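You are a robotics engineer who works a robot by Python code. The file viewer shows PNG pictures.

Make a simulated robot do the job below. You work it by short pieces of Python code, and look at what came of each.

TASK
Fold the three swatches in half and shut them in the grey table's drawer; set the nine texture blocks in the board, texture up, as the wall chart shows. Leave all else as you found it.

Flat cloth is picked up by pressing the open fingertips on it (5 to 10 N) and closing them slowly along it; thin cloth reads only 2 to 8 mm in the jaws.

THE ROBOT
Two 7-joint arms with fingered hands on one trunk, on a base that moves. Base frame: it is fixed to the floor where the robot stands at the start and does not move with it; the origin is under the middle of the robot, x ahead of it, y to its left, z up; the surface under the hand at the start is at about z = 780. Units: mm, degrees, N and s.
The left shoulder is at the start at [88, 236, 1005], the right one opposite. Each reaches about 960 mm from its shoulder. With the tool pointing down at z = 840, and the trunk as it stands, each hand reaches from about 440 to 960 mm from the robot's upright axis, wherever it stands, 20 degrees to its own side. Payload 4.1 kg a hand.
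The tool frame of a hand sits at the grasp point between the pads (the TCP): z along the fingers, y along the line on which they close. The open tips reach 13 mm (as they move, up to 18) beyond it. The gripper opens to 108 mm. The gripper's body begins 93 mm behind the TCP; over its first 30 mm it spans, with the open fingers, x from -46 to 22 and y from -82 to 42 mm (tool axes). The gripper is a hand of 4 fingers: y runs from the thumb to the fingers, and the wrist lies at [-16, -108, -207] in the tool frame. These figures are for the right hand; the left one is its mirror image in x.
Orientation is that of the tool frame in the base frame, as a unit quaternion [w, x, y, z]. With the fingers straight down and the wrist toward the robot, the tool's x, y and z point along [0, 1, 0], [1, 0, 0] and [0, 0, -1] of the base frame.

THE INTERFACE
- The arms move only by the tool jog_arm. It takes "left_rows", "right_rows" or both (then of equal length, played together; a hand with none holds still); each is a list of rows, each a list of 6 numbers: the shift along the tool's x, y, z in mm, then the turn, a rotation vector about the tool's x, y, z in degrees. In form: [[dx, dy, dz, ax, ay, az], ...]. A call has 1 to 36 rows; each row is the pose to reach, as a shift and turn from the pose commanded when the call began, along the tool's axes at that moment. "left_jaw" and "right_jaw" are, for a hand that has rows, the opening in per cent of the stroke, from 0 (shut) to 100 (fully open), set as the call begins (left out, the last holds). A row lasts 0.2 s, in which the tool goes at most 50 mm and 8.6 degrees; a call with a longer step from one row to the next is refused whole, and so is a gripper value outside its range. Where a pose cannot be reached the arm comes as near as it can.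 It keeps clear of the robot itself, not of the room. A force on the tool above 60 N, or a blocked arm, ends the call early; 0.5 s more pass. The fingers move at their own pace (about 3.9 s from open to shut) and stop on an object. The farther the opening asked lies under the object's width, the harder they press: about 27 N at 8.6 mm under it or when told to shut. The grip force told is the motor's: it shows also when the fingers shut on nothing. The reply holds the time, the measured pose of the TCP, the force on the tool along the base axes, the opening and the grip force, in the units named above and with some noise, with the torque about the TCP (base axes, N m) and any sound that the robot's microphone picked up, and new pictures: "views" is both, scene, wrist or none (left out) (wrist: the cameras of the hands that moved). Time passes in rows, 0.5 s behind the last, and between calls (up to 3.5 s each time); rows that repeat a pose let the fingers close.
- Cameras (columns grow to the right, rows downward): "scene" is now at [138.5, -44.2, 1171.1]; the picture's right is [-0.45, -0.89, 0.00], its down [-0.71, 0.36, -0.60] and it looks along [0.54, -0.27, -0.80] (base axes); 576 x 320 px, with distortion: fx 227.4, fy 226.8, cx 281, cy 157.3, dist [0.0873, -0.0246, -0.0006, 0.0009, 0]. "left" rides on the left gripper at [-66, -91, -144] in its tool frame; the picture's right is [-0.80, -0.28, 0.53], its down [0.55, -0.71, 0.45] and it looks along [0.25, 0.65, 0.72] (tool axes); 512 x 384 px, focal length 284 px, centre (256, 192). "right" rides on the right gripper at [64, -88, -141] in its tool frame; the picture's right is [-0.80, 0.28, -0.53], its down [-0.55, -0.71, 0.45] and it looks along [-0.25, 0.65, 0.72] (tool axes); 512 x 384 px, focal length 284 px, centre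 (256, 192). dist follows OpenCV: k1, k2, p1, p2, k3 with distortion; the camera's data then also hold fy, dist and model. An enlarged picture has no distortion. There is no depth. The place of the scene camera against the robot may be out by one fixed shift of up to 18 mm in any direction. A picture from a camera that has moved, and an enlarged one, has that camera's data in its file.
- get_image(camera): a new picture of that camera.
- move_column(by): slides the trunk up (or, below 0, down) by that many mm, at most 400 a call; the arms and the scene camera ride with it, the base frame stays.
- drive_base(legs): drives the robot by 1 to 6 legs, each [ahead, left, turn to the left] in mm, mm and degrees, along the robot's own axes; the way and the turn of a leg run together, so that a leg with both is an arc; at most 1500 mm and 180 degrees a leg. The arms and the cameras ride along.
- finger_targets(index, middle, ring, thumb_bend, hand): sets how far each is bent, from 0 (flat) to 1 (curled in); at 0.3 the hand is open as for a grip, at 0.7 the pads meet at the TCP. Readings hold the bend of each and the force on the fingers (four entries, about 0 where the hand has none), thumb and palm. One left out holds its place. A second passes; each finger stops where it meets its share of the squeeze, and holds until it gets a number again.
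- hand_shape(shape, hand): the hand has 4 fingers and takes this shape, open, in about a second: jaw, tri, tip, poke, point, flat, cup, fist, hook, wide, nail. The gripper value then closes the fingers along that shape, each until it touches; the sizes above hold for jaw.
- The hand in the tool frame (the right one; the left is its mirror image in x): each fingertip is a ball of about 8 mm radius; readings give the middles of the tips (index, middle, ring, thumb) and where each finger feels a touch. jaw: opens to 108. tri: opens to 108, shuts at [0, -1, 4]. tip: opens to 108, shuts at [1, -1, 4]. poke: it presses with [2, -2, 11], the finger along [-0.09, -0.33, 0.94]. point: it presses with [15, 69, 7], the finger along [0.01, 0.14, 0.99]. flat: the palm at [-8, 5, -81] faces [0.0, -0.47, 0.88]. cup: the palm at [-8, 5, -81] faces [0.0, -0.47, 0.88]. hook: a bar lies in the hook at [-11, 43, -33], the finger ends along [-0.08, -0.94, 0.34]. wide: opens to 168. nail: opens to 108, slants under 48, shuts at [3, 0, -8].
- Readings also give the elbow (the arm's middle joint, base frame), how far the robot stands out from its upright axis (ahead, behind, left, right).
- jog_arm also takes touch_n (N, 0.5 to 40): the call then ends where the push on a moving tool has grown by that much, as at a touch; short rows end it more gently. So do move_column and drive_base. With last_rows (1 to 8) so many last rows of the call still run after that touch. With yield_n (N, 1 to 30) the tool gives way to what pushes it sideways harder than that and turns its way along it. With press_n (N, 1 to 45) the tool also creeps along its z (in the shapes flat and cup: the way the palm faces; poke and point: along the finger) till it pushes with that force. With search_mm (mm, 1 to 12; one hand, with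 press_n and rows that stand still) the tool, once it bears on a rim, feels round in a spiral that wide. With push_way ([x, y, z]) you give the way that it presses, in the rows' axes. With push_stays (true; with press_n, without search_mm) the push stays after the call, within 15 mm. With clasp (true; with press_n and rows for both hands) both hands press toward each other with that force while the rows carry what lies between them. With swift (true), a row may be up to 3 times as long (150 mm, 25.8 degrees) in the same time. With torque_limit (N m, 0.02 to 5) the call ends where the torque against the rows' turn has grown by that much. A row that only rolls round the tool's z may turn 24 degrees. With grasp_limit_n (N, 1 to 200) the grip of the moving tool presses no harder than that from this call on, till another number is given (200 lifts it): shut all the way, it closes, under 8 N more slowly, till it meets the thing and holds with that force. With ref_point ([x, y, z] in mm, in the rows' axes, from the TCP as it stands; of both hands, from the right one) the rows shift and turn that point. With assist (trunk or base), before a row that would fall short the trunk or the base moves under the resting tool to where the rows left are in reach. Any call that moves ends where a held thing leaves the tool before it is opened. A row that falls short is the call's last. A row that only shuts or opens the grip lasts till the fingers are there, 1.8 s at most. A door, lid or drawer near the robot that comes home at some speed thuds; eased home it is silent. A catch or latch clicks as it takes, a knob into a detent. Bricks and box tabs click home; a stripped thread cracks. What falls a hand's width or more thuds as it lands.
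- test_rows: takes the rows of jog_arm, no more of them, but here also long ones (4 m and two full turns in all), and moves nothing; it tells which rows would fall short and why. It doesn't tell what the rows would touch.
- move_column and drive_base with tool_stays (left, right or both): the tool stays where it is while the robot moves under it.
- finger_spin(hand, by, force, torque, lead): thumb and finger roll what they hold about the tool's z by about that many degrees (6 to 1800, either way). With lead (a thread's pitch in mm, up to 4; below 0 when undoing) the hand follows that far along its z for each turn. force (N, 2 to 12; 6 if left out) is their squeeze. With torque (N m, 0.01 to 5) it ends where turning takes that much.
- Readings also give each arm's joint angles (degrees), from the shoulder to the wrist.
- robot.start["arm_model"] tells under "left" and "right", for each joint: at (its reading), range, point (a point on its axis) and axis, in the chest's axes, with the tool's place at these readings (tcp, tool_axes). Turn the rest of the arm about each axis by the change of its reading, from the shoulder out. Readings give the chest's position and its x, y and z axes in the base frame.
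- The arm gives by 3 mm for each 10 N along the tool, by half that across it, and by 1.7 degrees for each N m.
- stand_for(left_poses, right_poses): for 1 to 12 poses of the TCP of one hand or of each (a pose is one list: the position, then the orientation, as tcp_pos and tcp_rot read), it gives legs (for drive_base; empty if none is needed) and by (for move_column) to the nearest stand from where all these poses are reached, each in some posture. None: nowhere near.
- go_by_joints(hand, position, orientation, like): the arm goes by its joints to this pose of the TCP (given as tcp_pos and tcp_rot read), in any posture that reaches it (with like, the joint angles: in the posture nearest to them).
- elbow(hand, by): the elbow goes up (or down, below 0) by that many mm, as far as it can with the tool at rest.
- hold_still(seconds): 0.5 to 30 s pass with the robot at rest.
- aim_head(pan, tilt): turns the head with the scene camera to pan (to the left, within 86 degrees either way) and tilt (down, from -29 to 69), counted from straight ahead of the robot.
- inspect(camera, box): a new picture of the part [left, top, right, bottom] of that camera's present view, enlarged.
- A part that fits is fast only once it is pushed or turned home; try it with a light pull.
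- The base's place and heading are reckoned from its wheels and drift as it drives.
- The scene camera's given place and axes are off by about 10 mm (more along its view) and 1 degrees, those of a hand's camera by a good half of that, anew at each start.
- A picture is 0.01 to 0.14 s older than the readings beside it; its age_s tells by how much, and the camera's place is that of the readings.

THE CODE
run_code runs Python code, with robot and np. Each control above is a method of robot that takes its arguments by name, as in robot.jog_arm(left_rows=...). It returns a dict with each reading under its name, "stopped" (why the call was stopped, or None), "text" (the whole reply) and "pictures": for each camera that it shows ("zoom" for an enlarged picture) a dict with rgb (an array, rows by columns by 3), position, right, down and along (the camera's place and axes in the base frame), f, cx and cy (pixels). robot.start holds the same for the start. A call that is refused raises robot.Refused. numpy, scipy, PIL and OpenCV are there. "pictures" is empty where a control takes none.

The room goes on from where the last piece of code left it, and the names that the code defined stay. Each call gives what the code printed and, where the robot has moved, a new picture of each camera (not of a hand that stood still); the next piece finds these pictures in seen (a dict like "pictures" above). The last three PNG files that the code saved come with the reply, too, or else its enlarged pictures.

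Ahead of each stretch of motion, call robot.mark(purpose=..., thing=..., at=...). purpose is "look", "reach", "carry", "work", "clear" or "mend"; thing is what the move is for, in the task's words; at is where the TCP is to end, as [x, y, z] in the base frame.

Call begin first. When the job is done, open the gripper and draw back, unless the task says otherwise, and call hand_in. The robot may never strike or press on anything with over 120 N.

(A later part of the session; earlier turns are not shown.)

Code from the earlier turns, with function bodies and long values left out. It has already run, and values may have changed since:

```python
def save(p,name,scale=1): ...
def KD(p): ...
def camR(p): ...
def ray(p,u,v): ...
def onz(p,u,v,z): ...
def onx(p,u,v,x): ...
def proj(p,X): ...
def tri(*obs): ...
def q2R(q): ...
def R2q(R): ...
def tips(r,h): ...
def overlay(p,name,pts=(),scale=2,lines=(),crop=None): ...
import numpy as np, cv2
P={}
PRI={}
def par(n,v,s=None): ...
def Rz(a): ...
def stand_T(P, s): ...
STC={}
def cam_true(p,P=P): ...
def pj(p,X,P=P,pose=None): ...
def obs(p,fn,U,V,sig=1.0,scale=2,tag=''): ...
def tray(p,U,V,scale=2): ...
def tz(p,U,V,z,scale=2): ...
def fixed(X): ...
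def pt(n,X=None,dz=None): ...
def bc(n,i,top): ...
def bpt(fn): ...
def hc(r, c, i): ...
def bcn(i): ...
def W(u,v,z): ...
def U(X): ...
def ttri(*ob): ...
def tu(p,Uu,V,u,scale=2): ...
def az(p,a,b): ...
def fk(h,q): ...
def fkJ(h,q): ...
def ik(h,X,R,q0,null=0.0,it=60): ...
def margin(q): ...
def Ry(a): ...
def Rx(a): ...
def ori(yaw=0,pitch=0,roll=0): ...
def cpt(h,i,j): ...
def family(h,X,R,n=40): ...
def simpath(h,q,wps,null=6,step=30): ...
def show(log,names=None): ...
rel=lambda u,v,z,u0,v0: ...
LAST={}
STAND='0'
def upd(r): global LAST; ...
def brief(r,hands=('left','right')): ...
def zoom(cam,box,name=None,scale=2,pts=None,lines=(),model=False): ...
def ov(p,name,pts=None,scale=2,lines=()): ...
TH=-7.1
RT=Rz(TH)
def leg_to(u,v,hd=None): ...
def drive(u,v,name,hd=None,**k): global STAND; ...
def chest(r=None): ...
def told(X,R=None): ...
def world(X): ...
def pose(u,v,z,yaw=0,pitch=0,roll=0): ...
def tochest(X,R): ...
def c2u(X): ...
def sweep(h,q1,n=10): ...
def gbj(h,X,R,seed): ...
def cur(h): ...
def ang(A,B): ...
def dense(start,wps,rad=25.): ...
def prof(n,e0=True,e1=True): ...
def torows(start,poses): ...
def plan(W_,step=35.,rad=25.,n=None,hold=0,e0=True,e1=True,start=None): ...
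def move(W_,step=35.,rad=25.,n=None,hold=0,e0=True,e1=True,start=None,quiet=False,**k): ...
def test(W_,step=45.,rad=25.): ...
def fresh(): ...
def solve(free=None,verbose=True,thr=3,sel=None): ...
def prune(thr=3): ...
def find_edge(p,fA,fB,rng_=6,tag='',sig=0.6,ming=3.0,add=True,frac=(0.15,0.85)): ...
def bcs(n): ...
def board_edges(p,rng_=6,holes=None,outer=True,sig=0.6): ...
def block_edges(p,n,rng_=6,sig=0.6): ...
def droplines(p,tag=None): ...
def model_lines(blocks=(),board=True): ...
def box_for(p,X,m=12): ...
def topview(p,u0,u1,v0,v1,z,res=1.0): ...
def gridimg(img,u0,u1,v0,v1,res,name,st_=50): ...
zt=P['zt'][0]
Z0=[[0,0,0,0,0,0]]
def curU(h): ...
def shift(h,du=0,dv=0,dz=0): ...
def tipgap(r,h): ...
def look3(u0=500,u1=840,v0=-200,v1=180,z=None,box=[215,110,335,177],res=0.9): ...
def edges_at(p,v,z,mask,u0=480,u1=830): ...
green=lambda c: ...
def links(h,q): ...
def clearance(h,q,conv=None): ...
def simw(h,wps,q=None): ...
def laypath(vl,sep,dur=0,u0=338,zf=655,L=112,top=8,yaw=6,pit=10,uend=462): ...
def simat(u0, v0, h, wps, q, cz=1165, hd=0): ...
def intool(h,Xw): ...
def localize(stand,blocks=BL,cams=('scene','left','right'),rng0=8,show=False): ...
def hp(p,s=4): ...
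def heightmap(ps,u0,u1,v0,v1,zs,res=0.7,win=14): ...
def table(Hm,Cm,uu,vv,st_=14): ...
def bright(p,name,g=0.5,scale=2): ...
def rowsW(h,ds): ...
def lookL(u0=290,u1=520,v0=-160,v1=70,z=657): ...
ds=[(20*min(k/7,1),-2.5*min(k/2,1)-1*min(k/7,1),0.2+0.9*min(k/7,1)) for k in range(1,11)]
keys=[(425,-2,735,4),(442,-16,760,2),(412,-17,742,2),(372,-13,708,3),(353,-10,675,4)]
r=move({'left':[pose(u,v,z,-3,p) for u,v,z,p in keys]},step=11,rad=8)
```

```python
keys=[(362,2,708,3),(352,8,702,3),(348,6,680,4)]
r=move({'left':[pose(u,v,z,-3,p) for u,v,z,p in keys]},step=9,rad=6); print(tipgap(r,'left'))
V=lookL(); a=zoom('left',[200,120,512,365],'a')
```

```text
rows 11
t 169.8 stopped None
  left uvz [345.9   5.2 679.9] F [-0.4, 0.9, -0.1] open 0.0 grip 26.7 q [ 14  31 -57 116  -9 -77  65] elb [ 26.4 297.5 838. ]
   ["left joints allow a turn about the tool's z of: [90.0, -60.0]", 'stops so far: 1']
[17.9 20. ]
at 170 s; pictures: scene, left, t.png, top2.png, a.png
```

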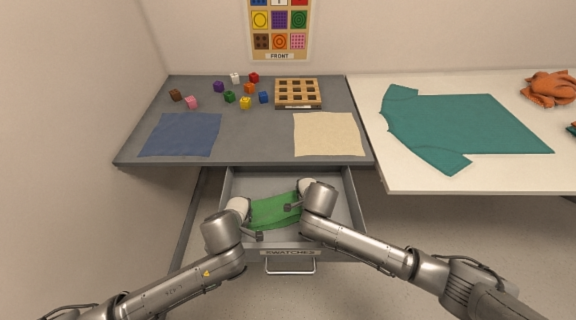

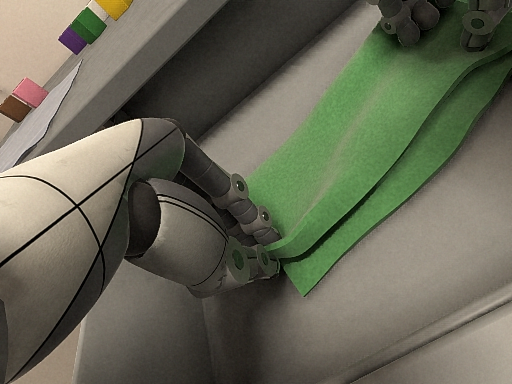

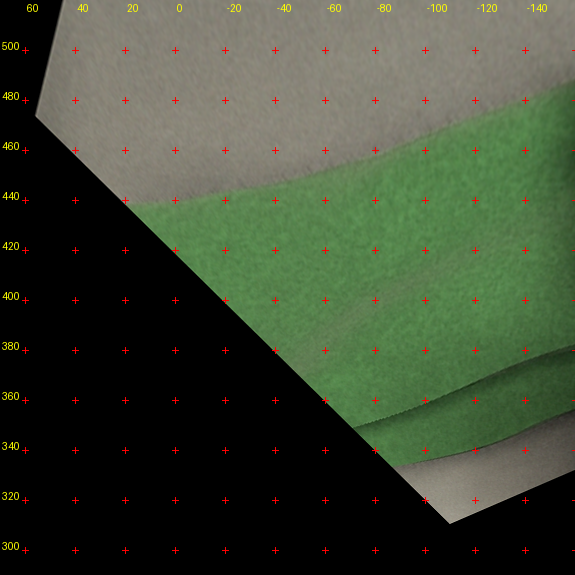

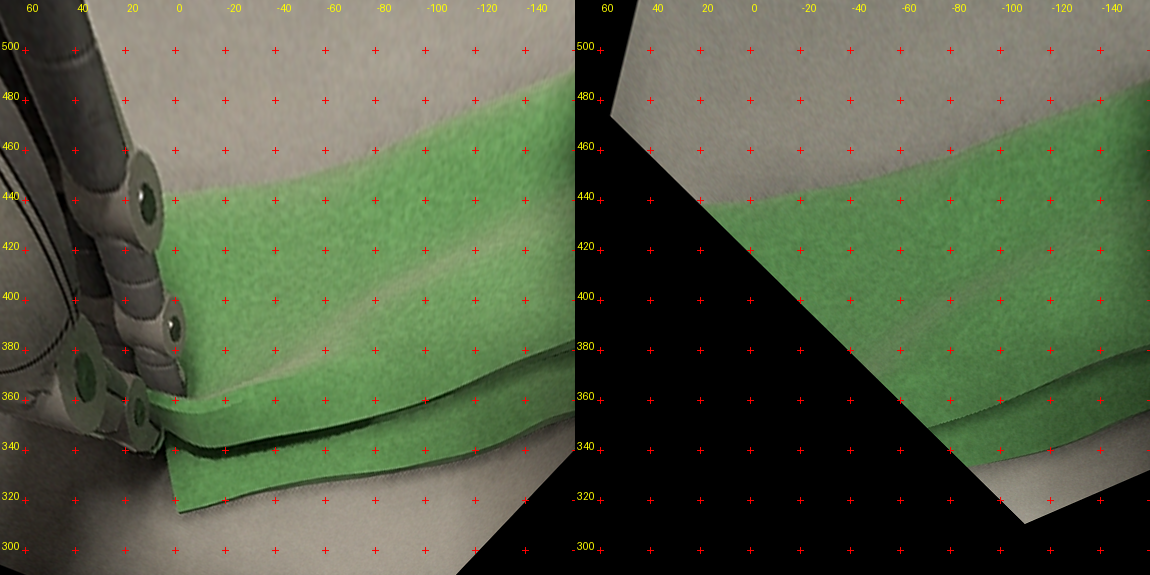

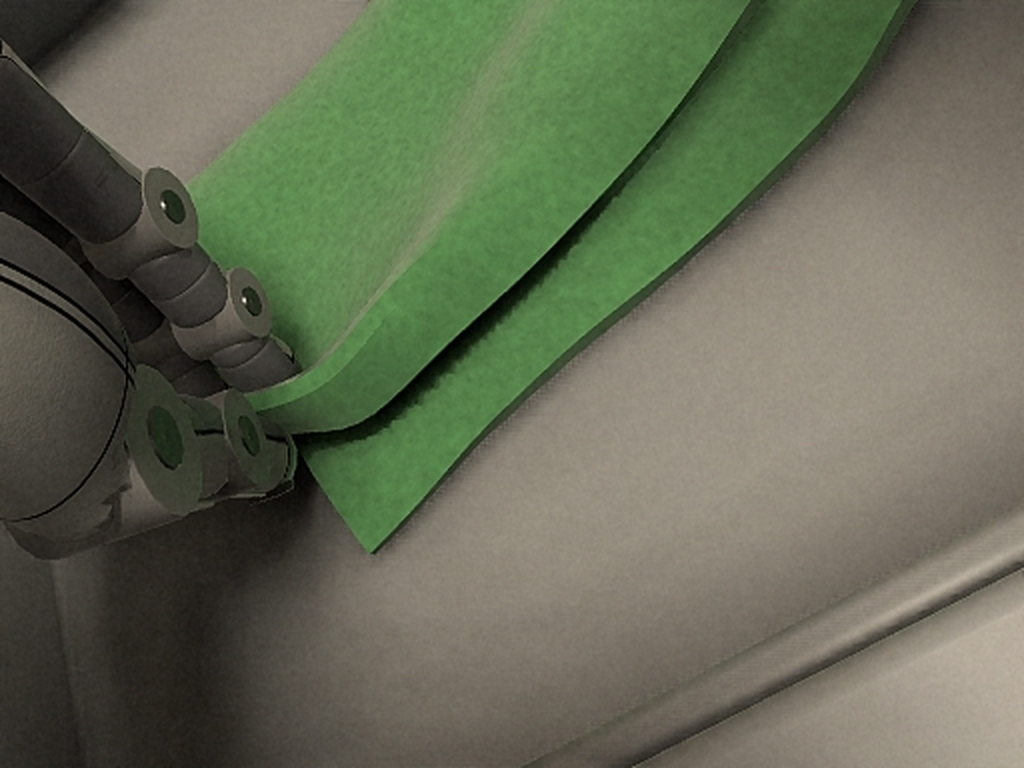

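```python
robot.mark(purpose='clear',thing='green swatch',at=list(shift('left',0,0,60)[0]))
r=move({'left':[shift('left',-4,0,0)]},n=3,hold=4,left_jaw=45)
robot.mark(purpose='reach',thing='beige swatch',at=list(told(W(669,-196,795))))
WL=[shift('left',-3,0,55),pose(430,-35,840,-5,2),pose(625,-89,850,-6,1)]; WR=[shift('right',0,0,55),pose(440,-222,840,5,2),pose(625,-279,850,6,1)]
r=move({'left':WL,'right':WR},step=35,rad=30)
c=zoom('scene',[200,165,400,276],'c'); gridimg(topview(c,240,580,-360,90,657,0.6),240,580,-360,90,0.6,'top.png')
```

```text
rows 7
t 171.7 stopped None
  left uvz [341.8   4.8 679.6] F [0.4, 1.1, -2.7] open 49.7 grip 0.0 q [ 13  31 -58 117  -9 -77  65] elb [ 23.3 298.2 837. ]
   ["left joints allow a turn about the tool's z of: [90.0, -60.0]", 'stops so far: 1']
rows 14
t 175.6 stopped None
  left uvz [623.7 -88.7 850.9] F [-0.6, 4.1, 0.2] open 49.7 grip 0.0 q [ 55  16 -45  78  22 -78  49] elb [259.1 153.2 973. ]
  right uvz [ 624.3 -280.5  848.9] F [-0.3, -1.0, 0.9] open 32.6 grip 0.0 q [ 49  33 -43  87  32 -73  44] elb [ 232.7 -493.   981. ]
   ["left joints allow a turn about the tool's z of: [90.0, -40.0]", "right joints allow a turn about the tool's z of: [40.0, -90.0]", 'stops so far: 1']
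at 176 s; pictures: scene, right, left, c.png, top.png
```

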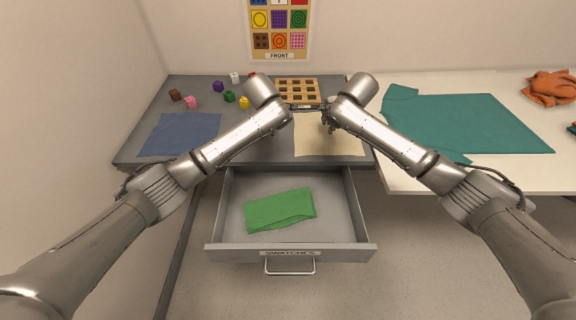

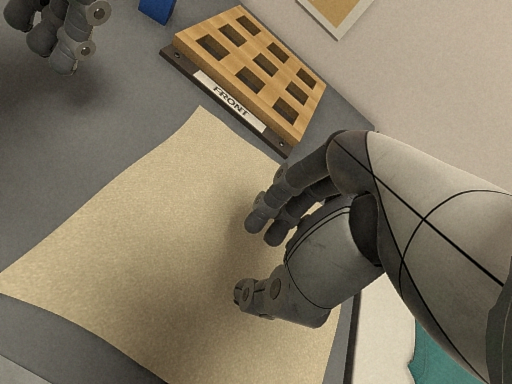

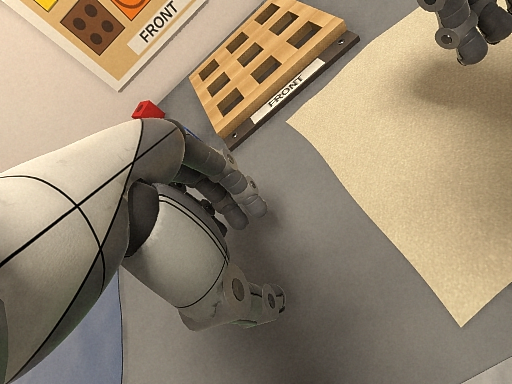

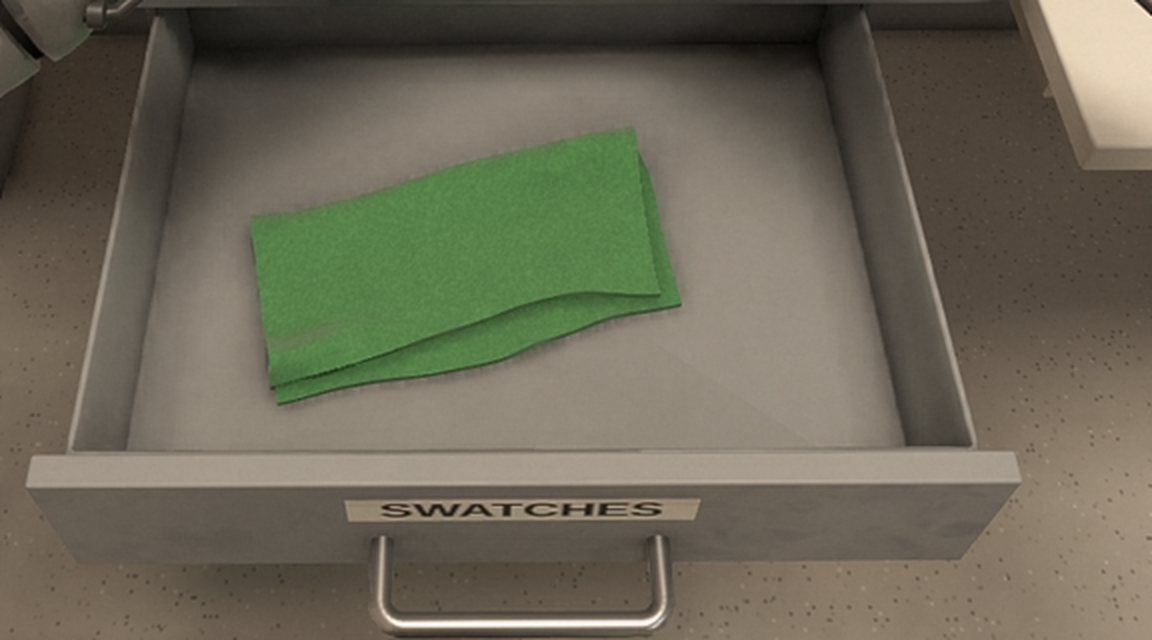

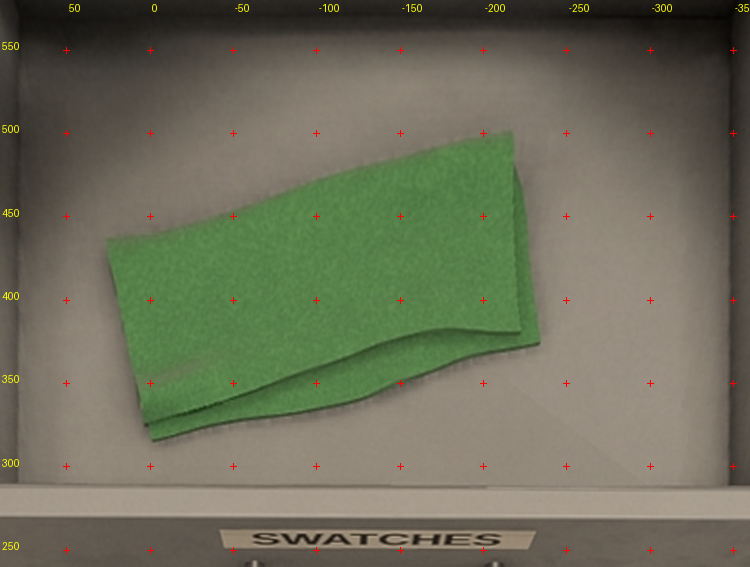

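```python
def drive2(u,v,name,hd=None,**k):
    prev=STAND; d=P['st_'+prev].copy(); X=told(W(u,v,0)); uv=U(X)
    r=drive(uv[0],uv[1],name,(TH if hd is None else hd)-d[2],**k)
    A,b=stand_T(P,prev); c_=STC[name]; P['st_'+name][:]=[*(A@c_+b-c_)[:2],d[2]]; PRI['st_'+name]=(P['st_'+name].copy(),np.array([4,4,.5])); return r
robot.mark(purpose='reach',thing='beige swatch',at=list(told(W(669,-196,795))))
r=drive2(-138,-215,'d'); brief(r)
ps=localize('d',blocks=['yellow','blue','orange','red','green','purple'])
V=look3(500,840,-460,-120,z=zt+1,box=[230,100,400,194],res=0.8)
beige=lambda c:(c[:,0]>1.22*c[:,2])&(c[:,0]>70)&(c[:,1]<c[:,0])
for v in [-175,-196,-220,-360,-386,-405]: print(v,{k:[tuple(map(float,x)) for x in edges_at(V[k],v,zt+1,beige,520,815)] for k in V})
```

```text
leg [  14.  -109.5    0.3]
base uv [-138. -220.] -6.6 stands out [850.0, 290.0, 340.0, 470.0]
t 177.4 stopped None
  left uvz [ 638.4 -195.   851. ] F [-0.8, 1.0, 0.4] open 49.7 grip 0.1 q [ 55  16 -45  78  22 -78  49] elb [272.5  45.  973. ]
  right uvz [ 639.6 -386.2  849.5] F [0.2, -0.6, 0.5] open 32.6 grip 0.1 q [ 50  33 -43  87  32 -73  44] elb [ 249.3 -601.8  982. ]
   ['stops so far: 1']
rms pts 0.00 (0) lines 1.27 (236)
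stand d [ 0.5  5.5 -0.2] [0.1 0.6 0. ]
-175 {'left': [(565.0, 726.5), (751.0, 763.0)], 'right': [(647.5, 796.5)], 'scene': [(544.5, 672.0), (716.0, 736.5), (743.0, 758.5)]}
-196 {'left': [(555.5, 800.0)], 'right': [(628.0, 797.5)], 'scene': [(547.0, 705.5), (734.0, 756.0)]}
-220 {'left': [(549.5, 800.0)], 'right': [(605.5, 797.5)], 'scene': [(546.5, 708.5)]}
-360 {'left': [(621.0, 796.5)], 'right': [(549.5, 795.0)], 'scene': [(546.5, 797.5)]}
-386 {'left': [(646.0, 794.5)], 'right': [(561.5, 701.5), (749.5, 809.0)], 'scene': [(543.5, 727.5), (762.5, 796.0), (801.5, 814.5)]}
-405 {'left': [(664.5, 795.0)], 'right': [(587.0, 633.0), (651.0, 737.5)], 'scene': [(541.5, 670.5), (705.5, 728.0)]}
at 177 s; pictures: scene, right, left, t.png, top2.png
```

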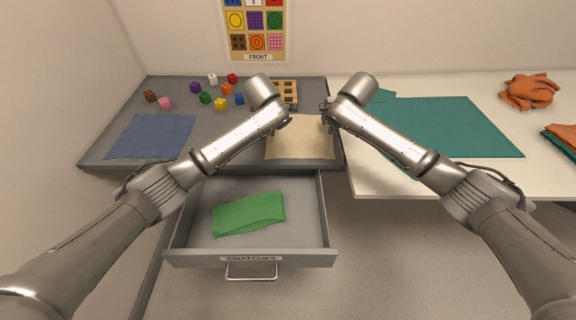

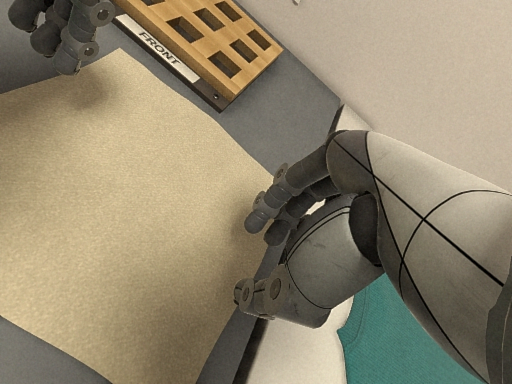

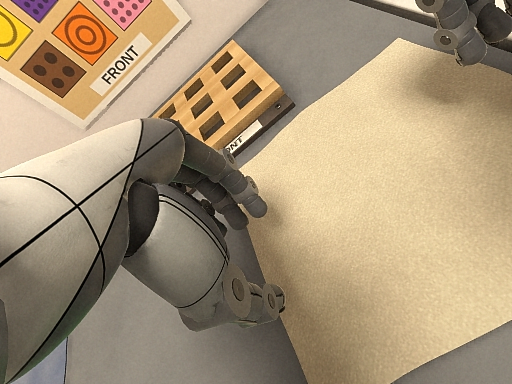

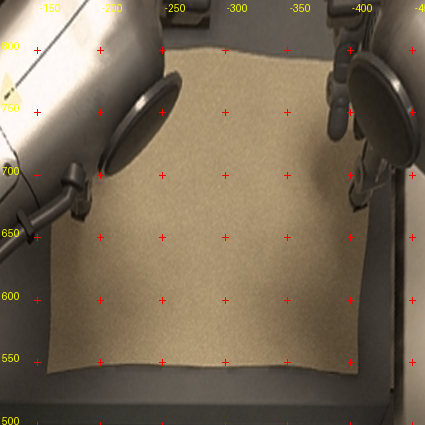

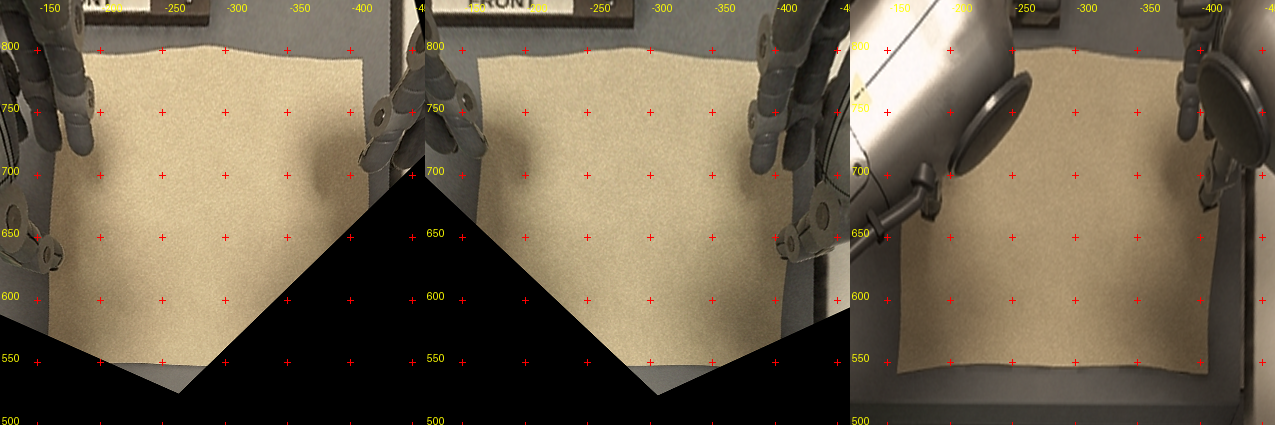

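```python
def pinch(ul,vl,ur,vr,zc,thing,jaw=32,press=7,yl=-6,yr=6):
    gl=pose(ul,vl,zc+2,yl,1); gr=pose(ur,vr,zc+2,yr,1)
    robot.mark(purpose='reach',thing=thing,at=list(gl[0]))
    r=move({'left':[pose(ul,vl,zc+22,yl,1),gl],'right':[pose(ur,vr,zc+22,yr,1),gr]},step=15,rad=10,left_jaw=jaw,right_jaw=jaw,quiet=True)
    def corr(h,g): X,R=cur(h); d=R.T@(g[0]-X); return [float(d[0]),float(d[1])]
    cl,cr=corr('left',gl),corr('right',gr)
    r=upd(robot.jog_arm(left_rows=[cl+[1.5,0,0,0]]+[cl+[3,0,0,0]]*4,right_rows=[cr+[1.5,0,0,0]]+[cr+[3,0,0,0]]*4,press_n=press)); brief(r)
    for h in ['left','right']: print(U(world(tips(r,h))))
    return r
def shut(thing):
    robot.mark(purpose='work',thing=thing,at=list(cur('left')[0]))
    r=upd(robot.jog_arm(left_rows=Z0*7,right_rows=Z0*7,left_jaw=0,right_jaw=0)); brief(r)
    for h in ['left','right']: print(r[h+'_fingertips'],tipgap(r,h))
    return r
r=pinch(671,-192,668,-382,793.5,'beige swatch')
if min(r['left_ft_force'][2],r['right_ft_force'][2])>4.5:
    r=shut('beige swatch')
    a=zoom('left',[220,150,420,300],'a'); b=zoom('right',[120,160,320,310],'b')
```

```text
t 181.2 stopped None
  left uvz [ 671.2 -194.2  793.2] F [-1.0, 4.0, 6.1] open 36.5 grip 0.1 q [ 56  12 -47  62  22 -65  46] elb [273.8  19.  973. ]
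  right uvz [ 668.8 -384.5  792.4] F [-1.2, -2.4, 6.7] open 34.8 grip 0.1 q [ 50  28 -45  74  30 -64  41] elb [ 256.4 -569.7  971. ]
   ["left joints allow a turn about the tool's z of: [60.0, -40.0]", "right joints allow a turn about the tool's z of: [40.0, -70.0]", 'stops so far: 1']
[[ 695.  -202.6  789.5]
 [ 697.3 -185.2  790.1]
 [ 698.1 -167.8  793.3]
 [ 645.8 -187.2  789.1]]
[[ 691.8 -370.3  788.4]
 [ 693.8 -389.1  788.5]
 [ 695.7 -408.   792.4]
 [ 642.5 -386.6  788.9]]
t 184.7 stopped None
  left uvz [ 670.5 -195.2  791.8] F [-2.5, 3.5, 3.2] open 0.0 grip 27.0 q [ 56  12 -47  62  22 -65  46] elb [272.8  18.9 971. ]
  right uvz [ 668.2 -385.7  791.7] F [-3.1, -4.0, 5.8] open 0.0 grip 26.9 q [ 50  28 -45  74  30 -64  41] elb [ 255.5 -570.8  970. ]
   ["left joints allow a turn about the tool's z of: [60.0, -40.0]", "right joints allow a turn about the tool's z of: [40.0, -70.0]", 'stops so far: 1']
[[-8.7, 0.1, 3.2], [12.5, -5.9, -0.7], [27.3, -1.2, -1.7], [-2.0, -5.3, 0.6]] [ 9.  14.6]
[[9.4, 2.2, 4.4], [-10.5, -8.6, 0.6], [-27.1, -0.4, 1.4], [1.5, -4.6, -0.1]] [11.4 12.7]
at 185 s; pictures: scene, right, left, a.png, b.png
```

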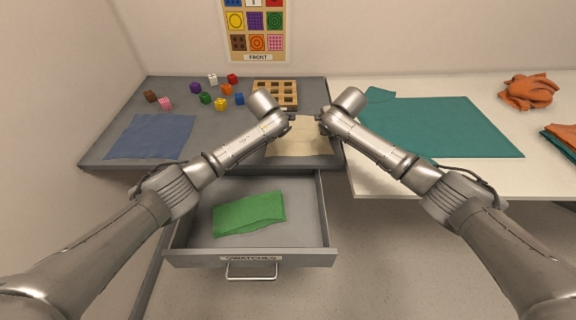

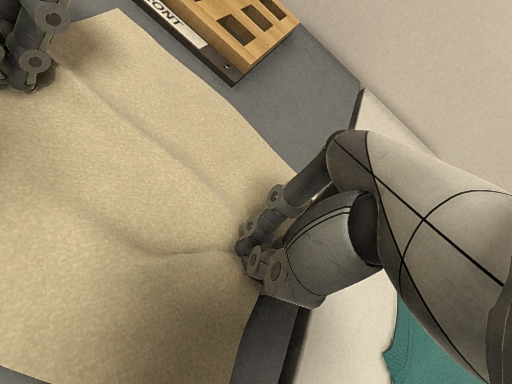

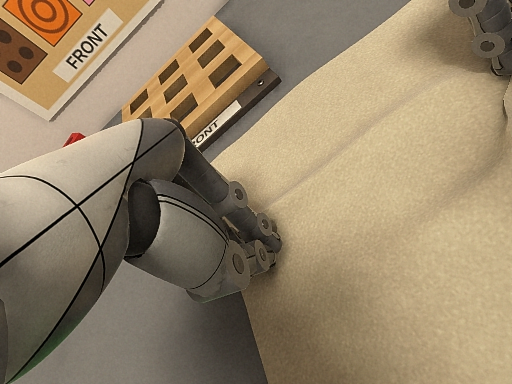

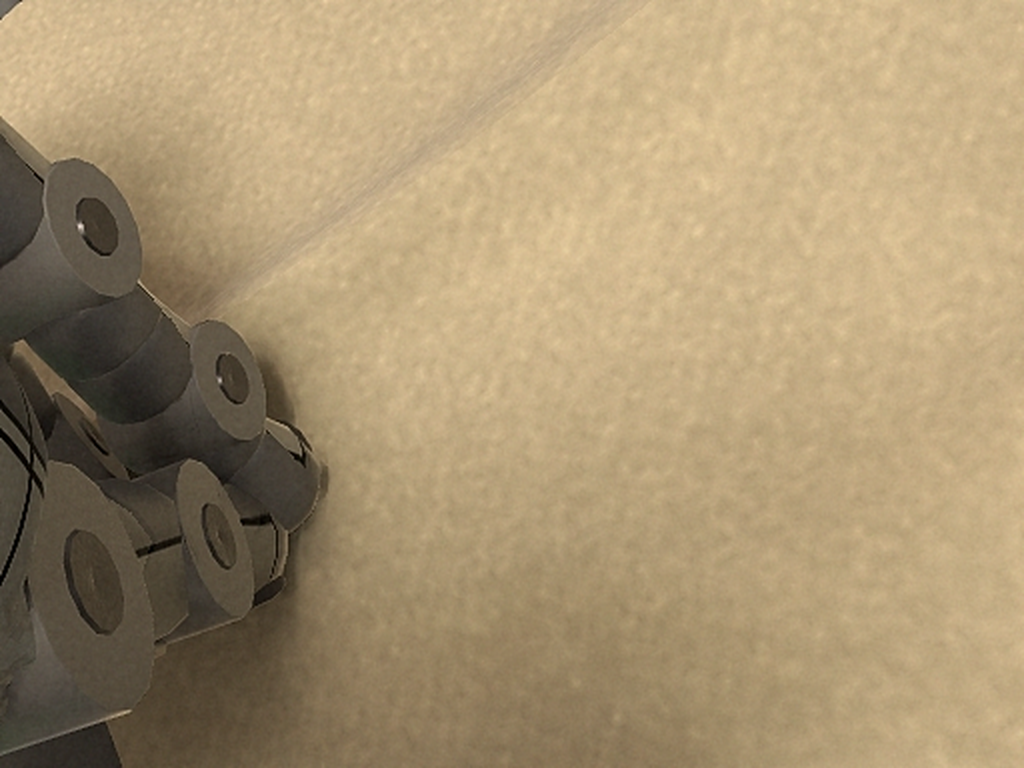

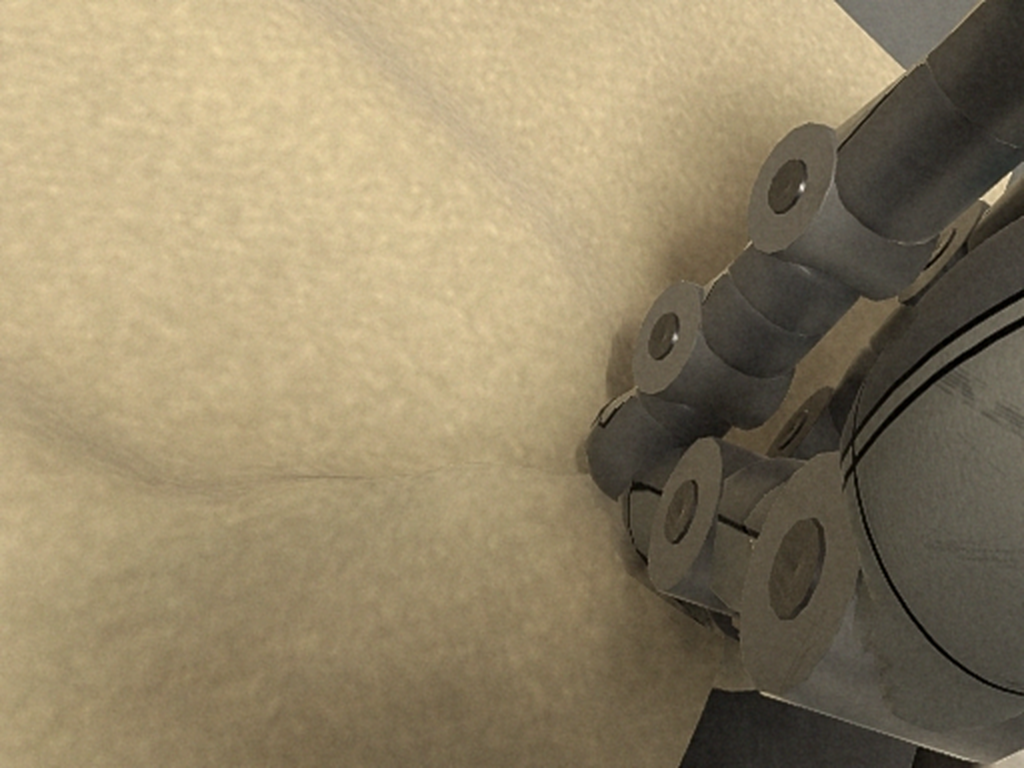

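```python
robot.mark(purpose='mend',thing='beige swatch',at=list(shift('left',0,0,14)[0]))
r=upd(robot.jog_arm(left_rows=[[0,0,-9,0,0,0],[0,0,-16,0,0,0]]+[[0,0,-18,0,0,0]]*6,right_rows=[[0,0,-9,0,0,0],[0,0,-16,0,0,0]]+[[0,0,-18,0,0,0]]*6,left_jaw=42,right_jaw=42)); brief(r)
V=look3(500,840,-460,-120,z=zt+1,box=[230,100,400,194],res=0.8)
for v in [-175,-196,-220,-290,-360,-386,-405]: print(v,{k:[tuple(map(float,x)) for x in edges_at(V[k],v,zt+1,beige,500,815)] for k in V})
```

```text
t 186.5 stopped None
  left uvz [ 671.2 -194.4  806.9] F [-0.5, 1.0, -0.6] open 43.7 grip 0.0 q [ 56  12 -46  64  22 -67  46] elb [275.4  22.2 975. ]
  right uvz [ 668.4 -384.8  806.6] F [-1.1, -1.6, 0.0] open 42.5 grip 0.1 q [ 51  29 -45  76  30 -66  41] elb [ 257.  -574.6  975. ]
   ["left joints allow a turn about the tool's z of: [60.0, -40.0]", "right joints allow a turn about the tool's z of: [40.0, -70.0]", 'stops so far: 1']
-175 {'left': [(598.5, 646.0), (664.5, 710.5)], 'right': [(682.0, 706.5), (760.5, 794.5)], 'scene': [(566.0, 650.0), (679.5, 703.0)]}
-196 {'left': [(588.5, 710.0), (747.5, 789.0), (791.0, 814.5)], 'right': [(661.5, 709.0), (721.0, 795.5)], 'scene': [(566.0, 671.0), (693.0, 723.5)]}
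-220 {'left': [(578.0, 796.5)], 'right': [(638.5, 793.5)], 'scene': [(563.5, 688.0), (725.5, 740.5), (760.5, 786.5), (788.0, 814.5)]}
-290 {'left': [(590.0, 799.5)], 'right': [(572.0, 796.5)], 'scene': [(558.5, 798.5)]}
-360 {'left': [(656.5, 785.5)], 'right': [(579.0, 783.5)], 'scene': [(562.0, 787.0)]}
-386 {'left': [(681.5, 706.5), (717.0, 735.5), (740.5, 782.0)], 'right': [(590.5, 629.5), (646.5, 727.5), (794.5, 811.0)], 'scene': [(560.5, 630.5), (663.0, 713.5)]}
-405 {'left': [(741.5, 781.0)], 'right': [(662.5, 717.5)], 'scene': [(652.5, 665.5), (754.5, 814.5)]}
at 187 s; pictures: scene, right, left, t.png, top2.png
```

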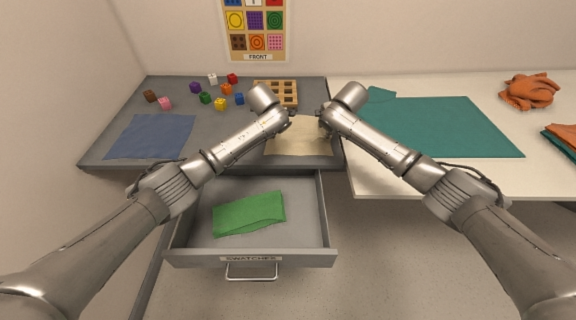

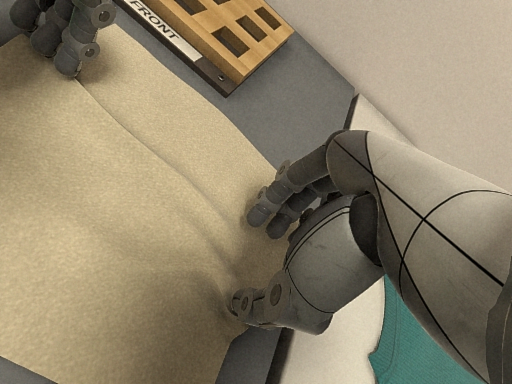

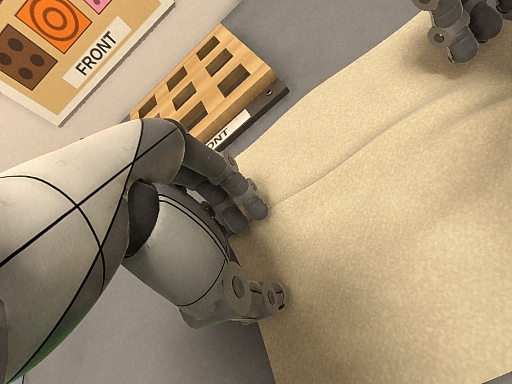

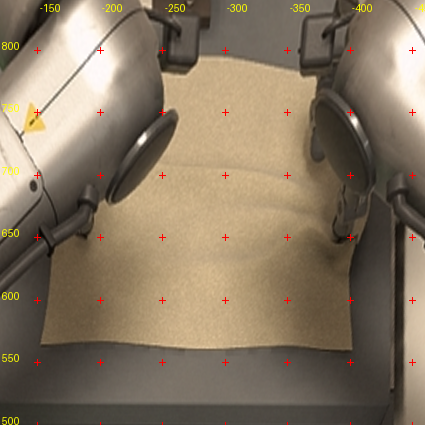

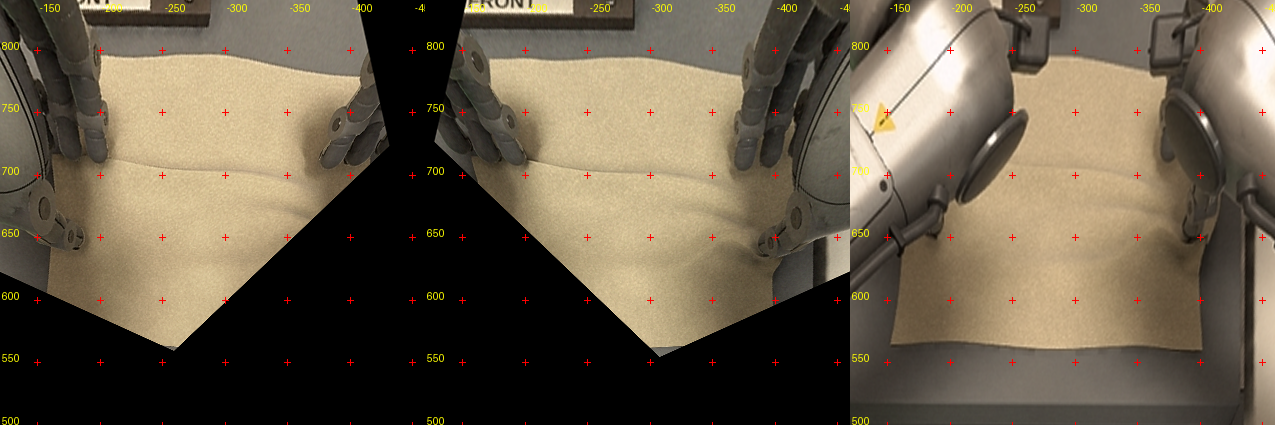

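```python
a=zoom('left',[230,60,512,300],'a'); b=zoom('right',[0,60,300,330],'b')
Hm,Cm,uu,vv=heightmap([a,b],600,780,-410,-170,np.arange(775,815,1.0),res=0.8,win=9)
print('u\\v ',' '.join('%4d'%v for v in vv[0,::15]))
for i in range(0,Hm.shape[0],8): print('%4d'%uu[i,0],' '.join('%4d'%(h-781) if c_>0.25 else '   .' for h,c_ in zip(Hm[i,::15],Cm[i,::15])))
```

```text
u\v  -170 -182 -194 -206 -218 -230 -242 -254 -266 -278 -290 -302 -314 -326 -338 -350 -362 -374 -386 -398
 780    .    .    .    .   -2   10   11   12   13   13   16   16   13   12    6    0    .    .    .    .
 773    .    .    .    .   -2   11   20   17   33   21   17   17   13   12    6    0    .    .    .    .
 767    .    .    .    .   -2   15   23   22   26   24   19   25   20   19    1    1    .    .    .    .
 760    .    .    .    .   -2   -1   26   28   33   28   29   25   27   20    1    2    .    .    .    .
 754    .    .    .    .   -2   -1   30   32   33   30   33   27   28   26    1    1    .    .    .    .
 748    .    .    .   -3   -2   -1   33   33   33   33   33   33   33   28    2    1    .    .    .    .
 741    .    .    .    .   -2   -1    0    0   -1    0    0    0   33    1    2    2    .   -6    .    .
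 735    .    .    .   -4   -2   -1   -1   -1   -1    0    0    0    0    1    2    2    .    .    .    .
 728    .    .    .   -4   -2   -1   -1   -1   -1    0    0    0    0    1    2    2    1    .    .    .
 722    .    .    .   -3   -2   -1   -1   -1   -1    0    0    0    0    1    2    2    1    .    .    .
 716    .    .   -1    1   -1   -1   -2   -1    0    0    0    0    0    1    1    2    0   -6    .    .
 709    .    .    4    5    1    0   -2    0    0    0    0    1    1    1    1    1    0    .    .    .
 703    .    .    6    9    9   10   10    9    2    1    2    2    2    2    2    2    1   -6    .    .
 696    0    2    5    9   10   11   11   11   10   11   11   10   11    8    3    3    1    2    .    .
 690    0    1    2   11    2   20   21   23   10   12   12   12   11   10   10    8    6    3    2    .
 684   -1   -1   -1    0    0   29   31   25   27   25   25   26   22   20   10    9    7    4    3    .
 677    .   -2   -2   -1   -1   -1   -1   -1   33   33   33    3   32    6    6    7    7    5    3    .
 671    .   -2   -2   -2   -2   -2   -1   -1   -1    0    2    3    5    7    6    7    7    6    .    .
 664    .    .   -3   -2   -2   -2   -1   -1   -1    0    2    3    5    8    9    8    6    6    .    .
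 658    .    .    .   -2   -2   -2   -1   -1   -1    0    1    2    5    7    9   13   11    .    .    .
 652    .    .    .   -2   -2   -2   -1   -1   -1    0    0    1    3    5    8   23   15    .    .    .
 645    .    .    .   -2   -2   -1   -1   -1   -1    0    0    1    2    4    8   12    .    .    .    .
 639    .    .    .    .   -2   -1    0    0    0    1    1    2    2    4    9    .    .    .    .    .
 632    .    .    .    .    .    0    1    1    2    3    3    3    3    8    9    .    .    .    .    .
 626    .    .    .    .    .    0    1    2    3    4    5    7    8    8    .    .    .    .    .    .
 620    .    .    .    .    .    .    1    2    3    4    5    7    8    9    .    .    .    .    .    .
 613    .    .    .    .    .    .    1    1    2    2    3    4    6    .    .    .    .    .    .    .
 607    .    .    .    .    .    .    .    0    0    1    1    2    .    .    .    .    .    .    .    .
 600    .    .    .    .    .    .    .    0    0    0    0    1    .    .    .    .    .    .    .    .
at 187 s; pictures: a.png, b.png
```

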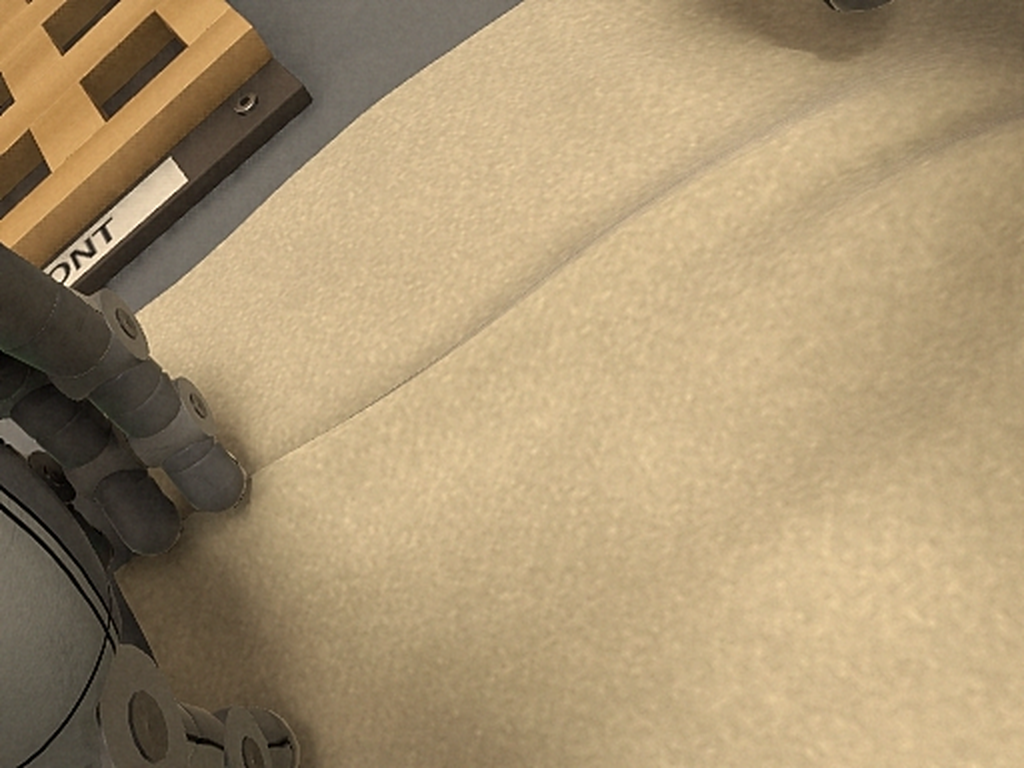

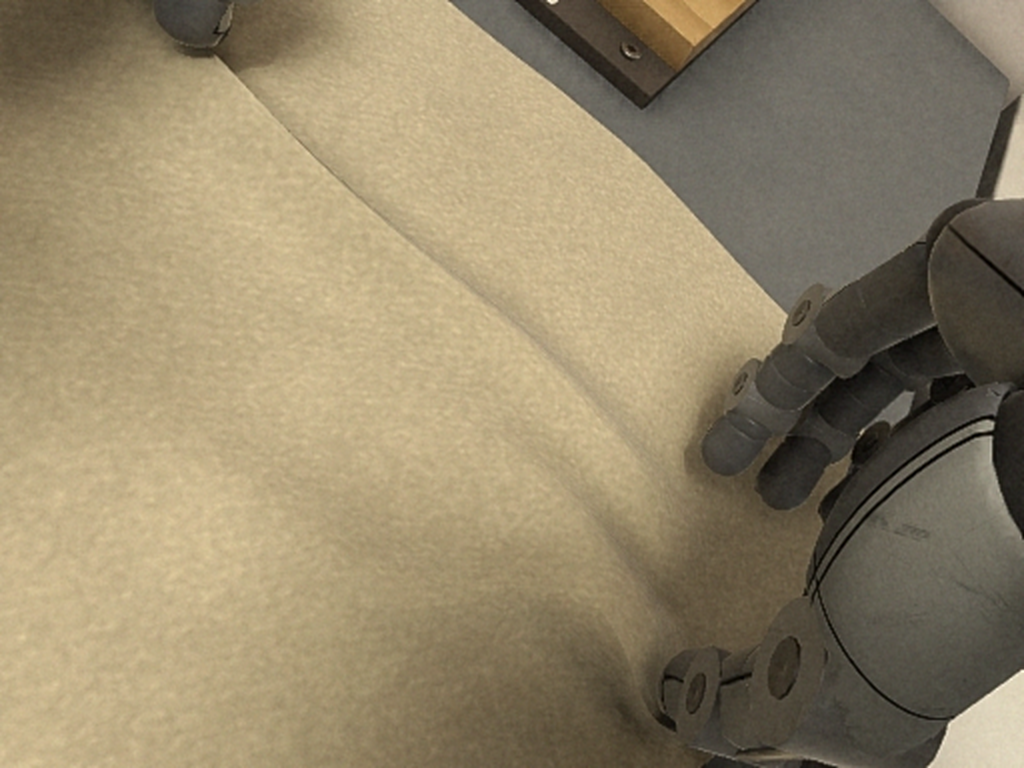

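```python
c=V['scene']
print('near corners',U(tz(c,*(pj(c,W(564,-152,782))[0]*2+.5),782)))
gl=pose(579,-180,796,-2,-3); gr=pose(574,-374,796,2,-3)
robot.mark(purpose='reach',thing='beige swatch',at=list(gl[0]))
r=move({'left':[shift('left',0,0,18),pose(585,-180,822,-2,-3),gl],'right':[shift('right',0,0,18),pose(580,-374,822,2,-3),gr]},step=20,rad=12,left_jaw=42,right_jaw=42)
r=upd(robot.jog_arm(left_rows=[[0,0,2,0,0,0]]+[[0,0,3,0,0,0]]*3,right_rows=[[0,0,2,0,0,0]]+[[0,0,3,0,0,0]]*3,press_n=6)); brief(r)
for h in ['left','right']: print(r[h+'_finger forces'],U(world(tips(r,h))))
V=look3(480,720,-460,-120,z=zt+1,box=[230,115,390,204],res=0.8)
```

```text
near corners [ 564. -152.  782.]
rows 9
t 188.8 stopped None
  left uvz [ 578.1 -182.9  796.2] F [-0.2, 0.3, -0.5] open 43.7 grip 0.1 q [ 46  16 -46  86  18 -84  54] elb [237.2  61.8 925. ]
  right uvz [ 574.7 -377.   796.2] F [2.0, -1.6, 1.5] open 42.5 grip 0.1 q [ 42  32 -44  96  26 -79  51] elb [ 215.8 -608.   940. ]
   ["left joints allow a turn about the tool's z of: [110.0, -30.0]", "right joints allow a turn about the tool's z of: [30.0, -120.0]", 'stops so far: 1']
t 190.1 stopped None
  left uvz [ 578.9 -182.6  794.1] F [0.2, 2.4, 5.5] open 46.1 grip 0.1 q [ 46  16 -46  86  17 -83  54] elb [235.3  60.6 924. ]
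  right uvz [ 574.9 -376.4  793.8] F [2.1, -1.4, 5.0] open 45.8 grip 0.0 q [ 42  32 -45  95  25 -78  51] elb [ 214.7 -607.1  938. ]
   ["left joints allow a turn about the tool's z of: [110.0, -30.0]", "right joints allow a turn about the tool's z of: [30.0, -120.0]", 'stops so far: 1']
[0.0, 0.0, 0.0, 0.1, 0.0, 0.0] [[ 608.7 -189.9  788.2]
 [ 608.8 -172.1  790. ]
 [ 610.1 -152.7  792.3]
 [ 547.4 -176.4  791.7]]
[0.0, 0.1, 0.1, 0.0, 0.1, 0.0] [[ 603.2 -364.8  787.4]
 [ 605.4 -383.   788.5]
 [ 605.7 -400.9  792.9]
 [ 542.8 -378.   792.2]]
at 190 s; pictures: scene, right, left, t.png, top2.png
```

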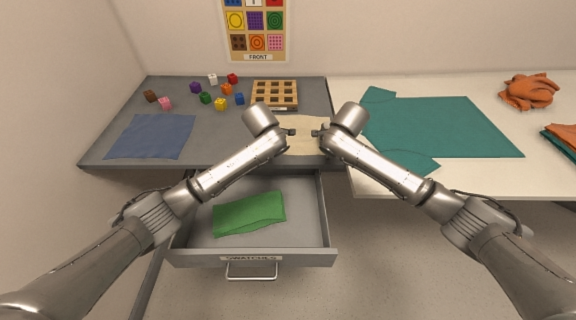

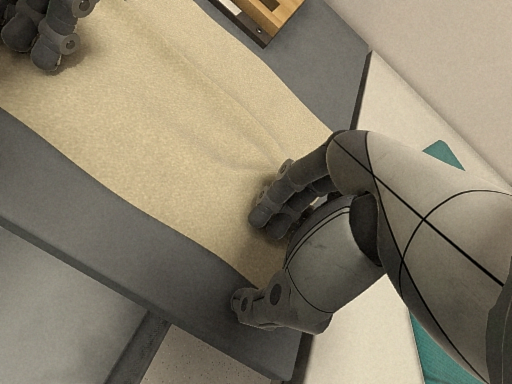

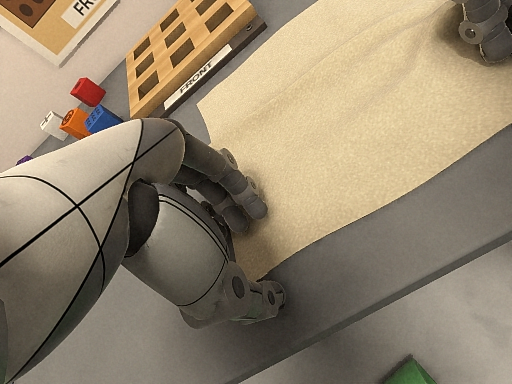

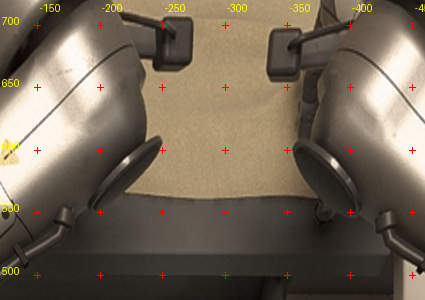

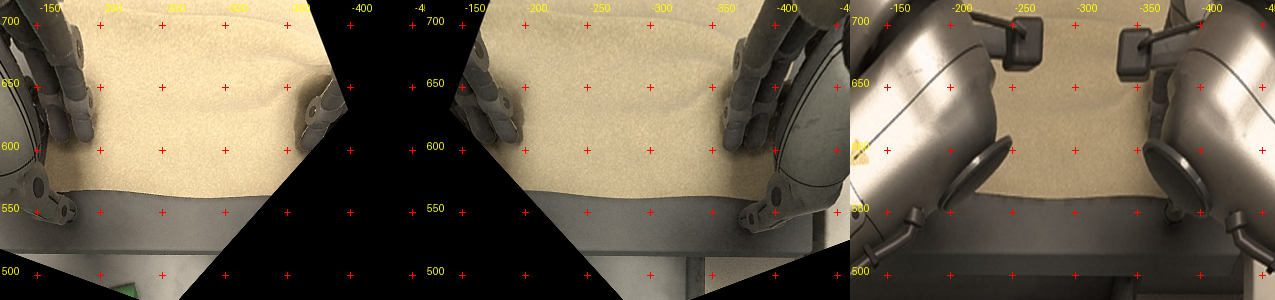

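```python
def ftip(h): T=U(world(tips(LAST,h))); return T[:2].mean(0)
def fy(h): return np.array(LAST[h+'_fingertips'])[:2].mean(0)
def pose_f(h,F,yaw,pitch,f=None):
    R=RT@ori(yaw,pitch); f=fy(h) if f is None else f
    return told(W(*F)-R@f,R)
def edge_drag(du,yaw={'left':-2,'right':2},pit=11,dz=-1.2):
    rows={}
    for h in ['left','right']:
        F=ftip(h); ps=[]
        for s in prof(7): ps.append(pose_f(h,F+[du[h]*s,0,dz],yaw[h],-3))
        for s in prof(4): ps.append(pose_f(h,F+[du[h],0,dz],yaw[h],-3+(pit+3)*s))
        rows[h+'_rows']=torows(cur(h),ps)
    r=upd(robot.jog_arm(**rows)); brief(r)
    for h in ['left','right']: print(r[h+'_finger forces'],U(world(tips(r,h))))
    return r
robot.mark(purpose='work',thing='beige swatch',at=list(told(W(532,-180,788))))
r=edge_drag({'left':-46,'right':-40})
a=zoom('left',[200,170,400,370],'a'); b=zoom('right',[120,170,320,370],'b')
```

```text
t 192.8 stopped None
  left uvz [ 531.7 -182.2  787.5] F [-2.3, 2.3, 6.1] open 44.2 grip 0.1 q [ 36  18 -51  99  -2 -79  60] elb [181.1  91.1 877. ]
  right uvz [ 533.7 -375.8  786.9] F [-3.3, -4.1, 6.1] open 45.1 grip 0.0 q [ 31  33 -46 106   6 -73  59] elb [ 153.2 -630.9  895. ]
   ["left joints allow a turn about the tool's z of: [240.0, -30.0]", "right joints allow a turn about the tool's z of: [30.0, -240.0]", 'stops so far: 1']
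[0.0, 0.2, 0.1, 0.1, 0.0, 0.0] [[ 561.9 -189.5  788.6]
 [ 562.2 -172.1  788.9]
 [ 562.6 -152.3  793. ]
 [ 501.7 -175.5  777.9]]
[0.0, 0.0, 0.0, 0.0, 0.1, 0.1] [[ 562.5 -363.6  787.7]
 [ 564.2 -382.2  788.9]
 [ 563.6 -400.6  792.7]
 [ 502.8 -376.7  778.2]]
at 193 s; pictures: scene, right, left, a.png, b.png
```

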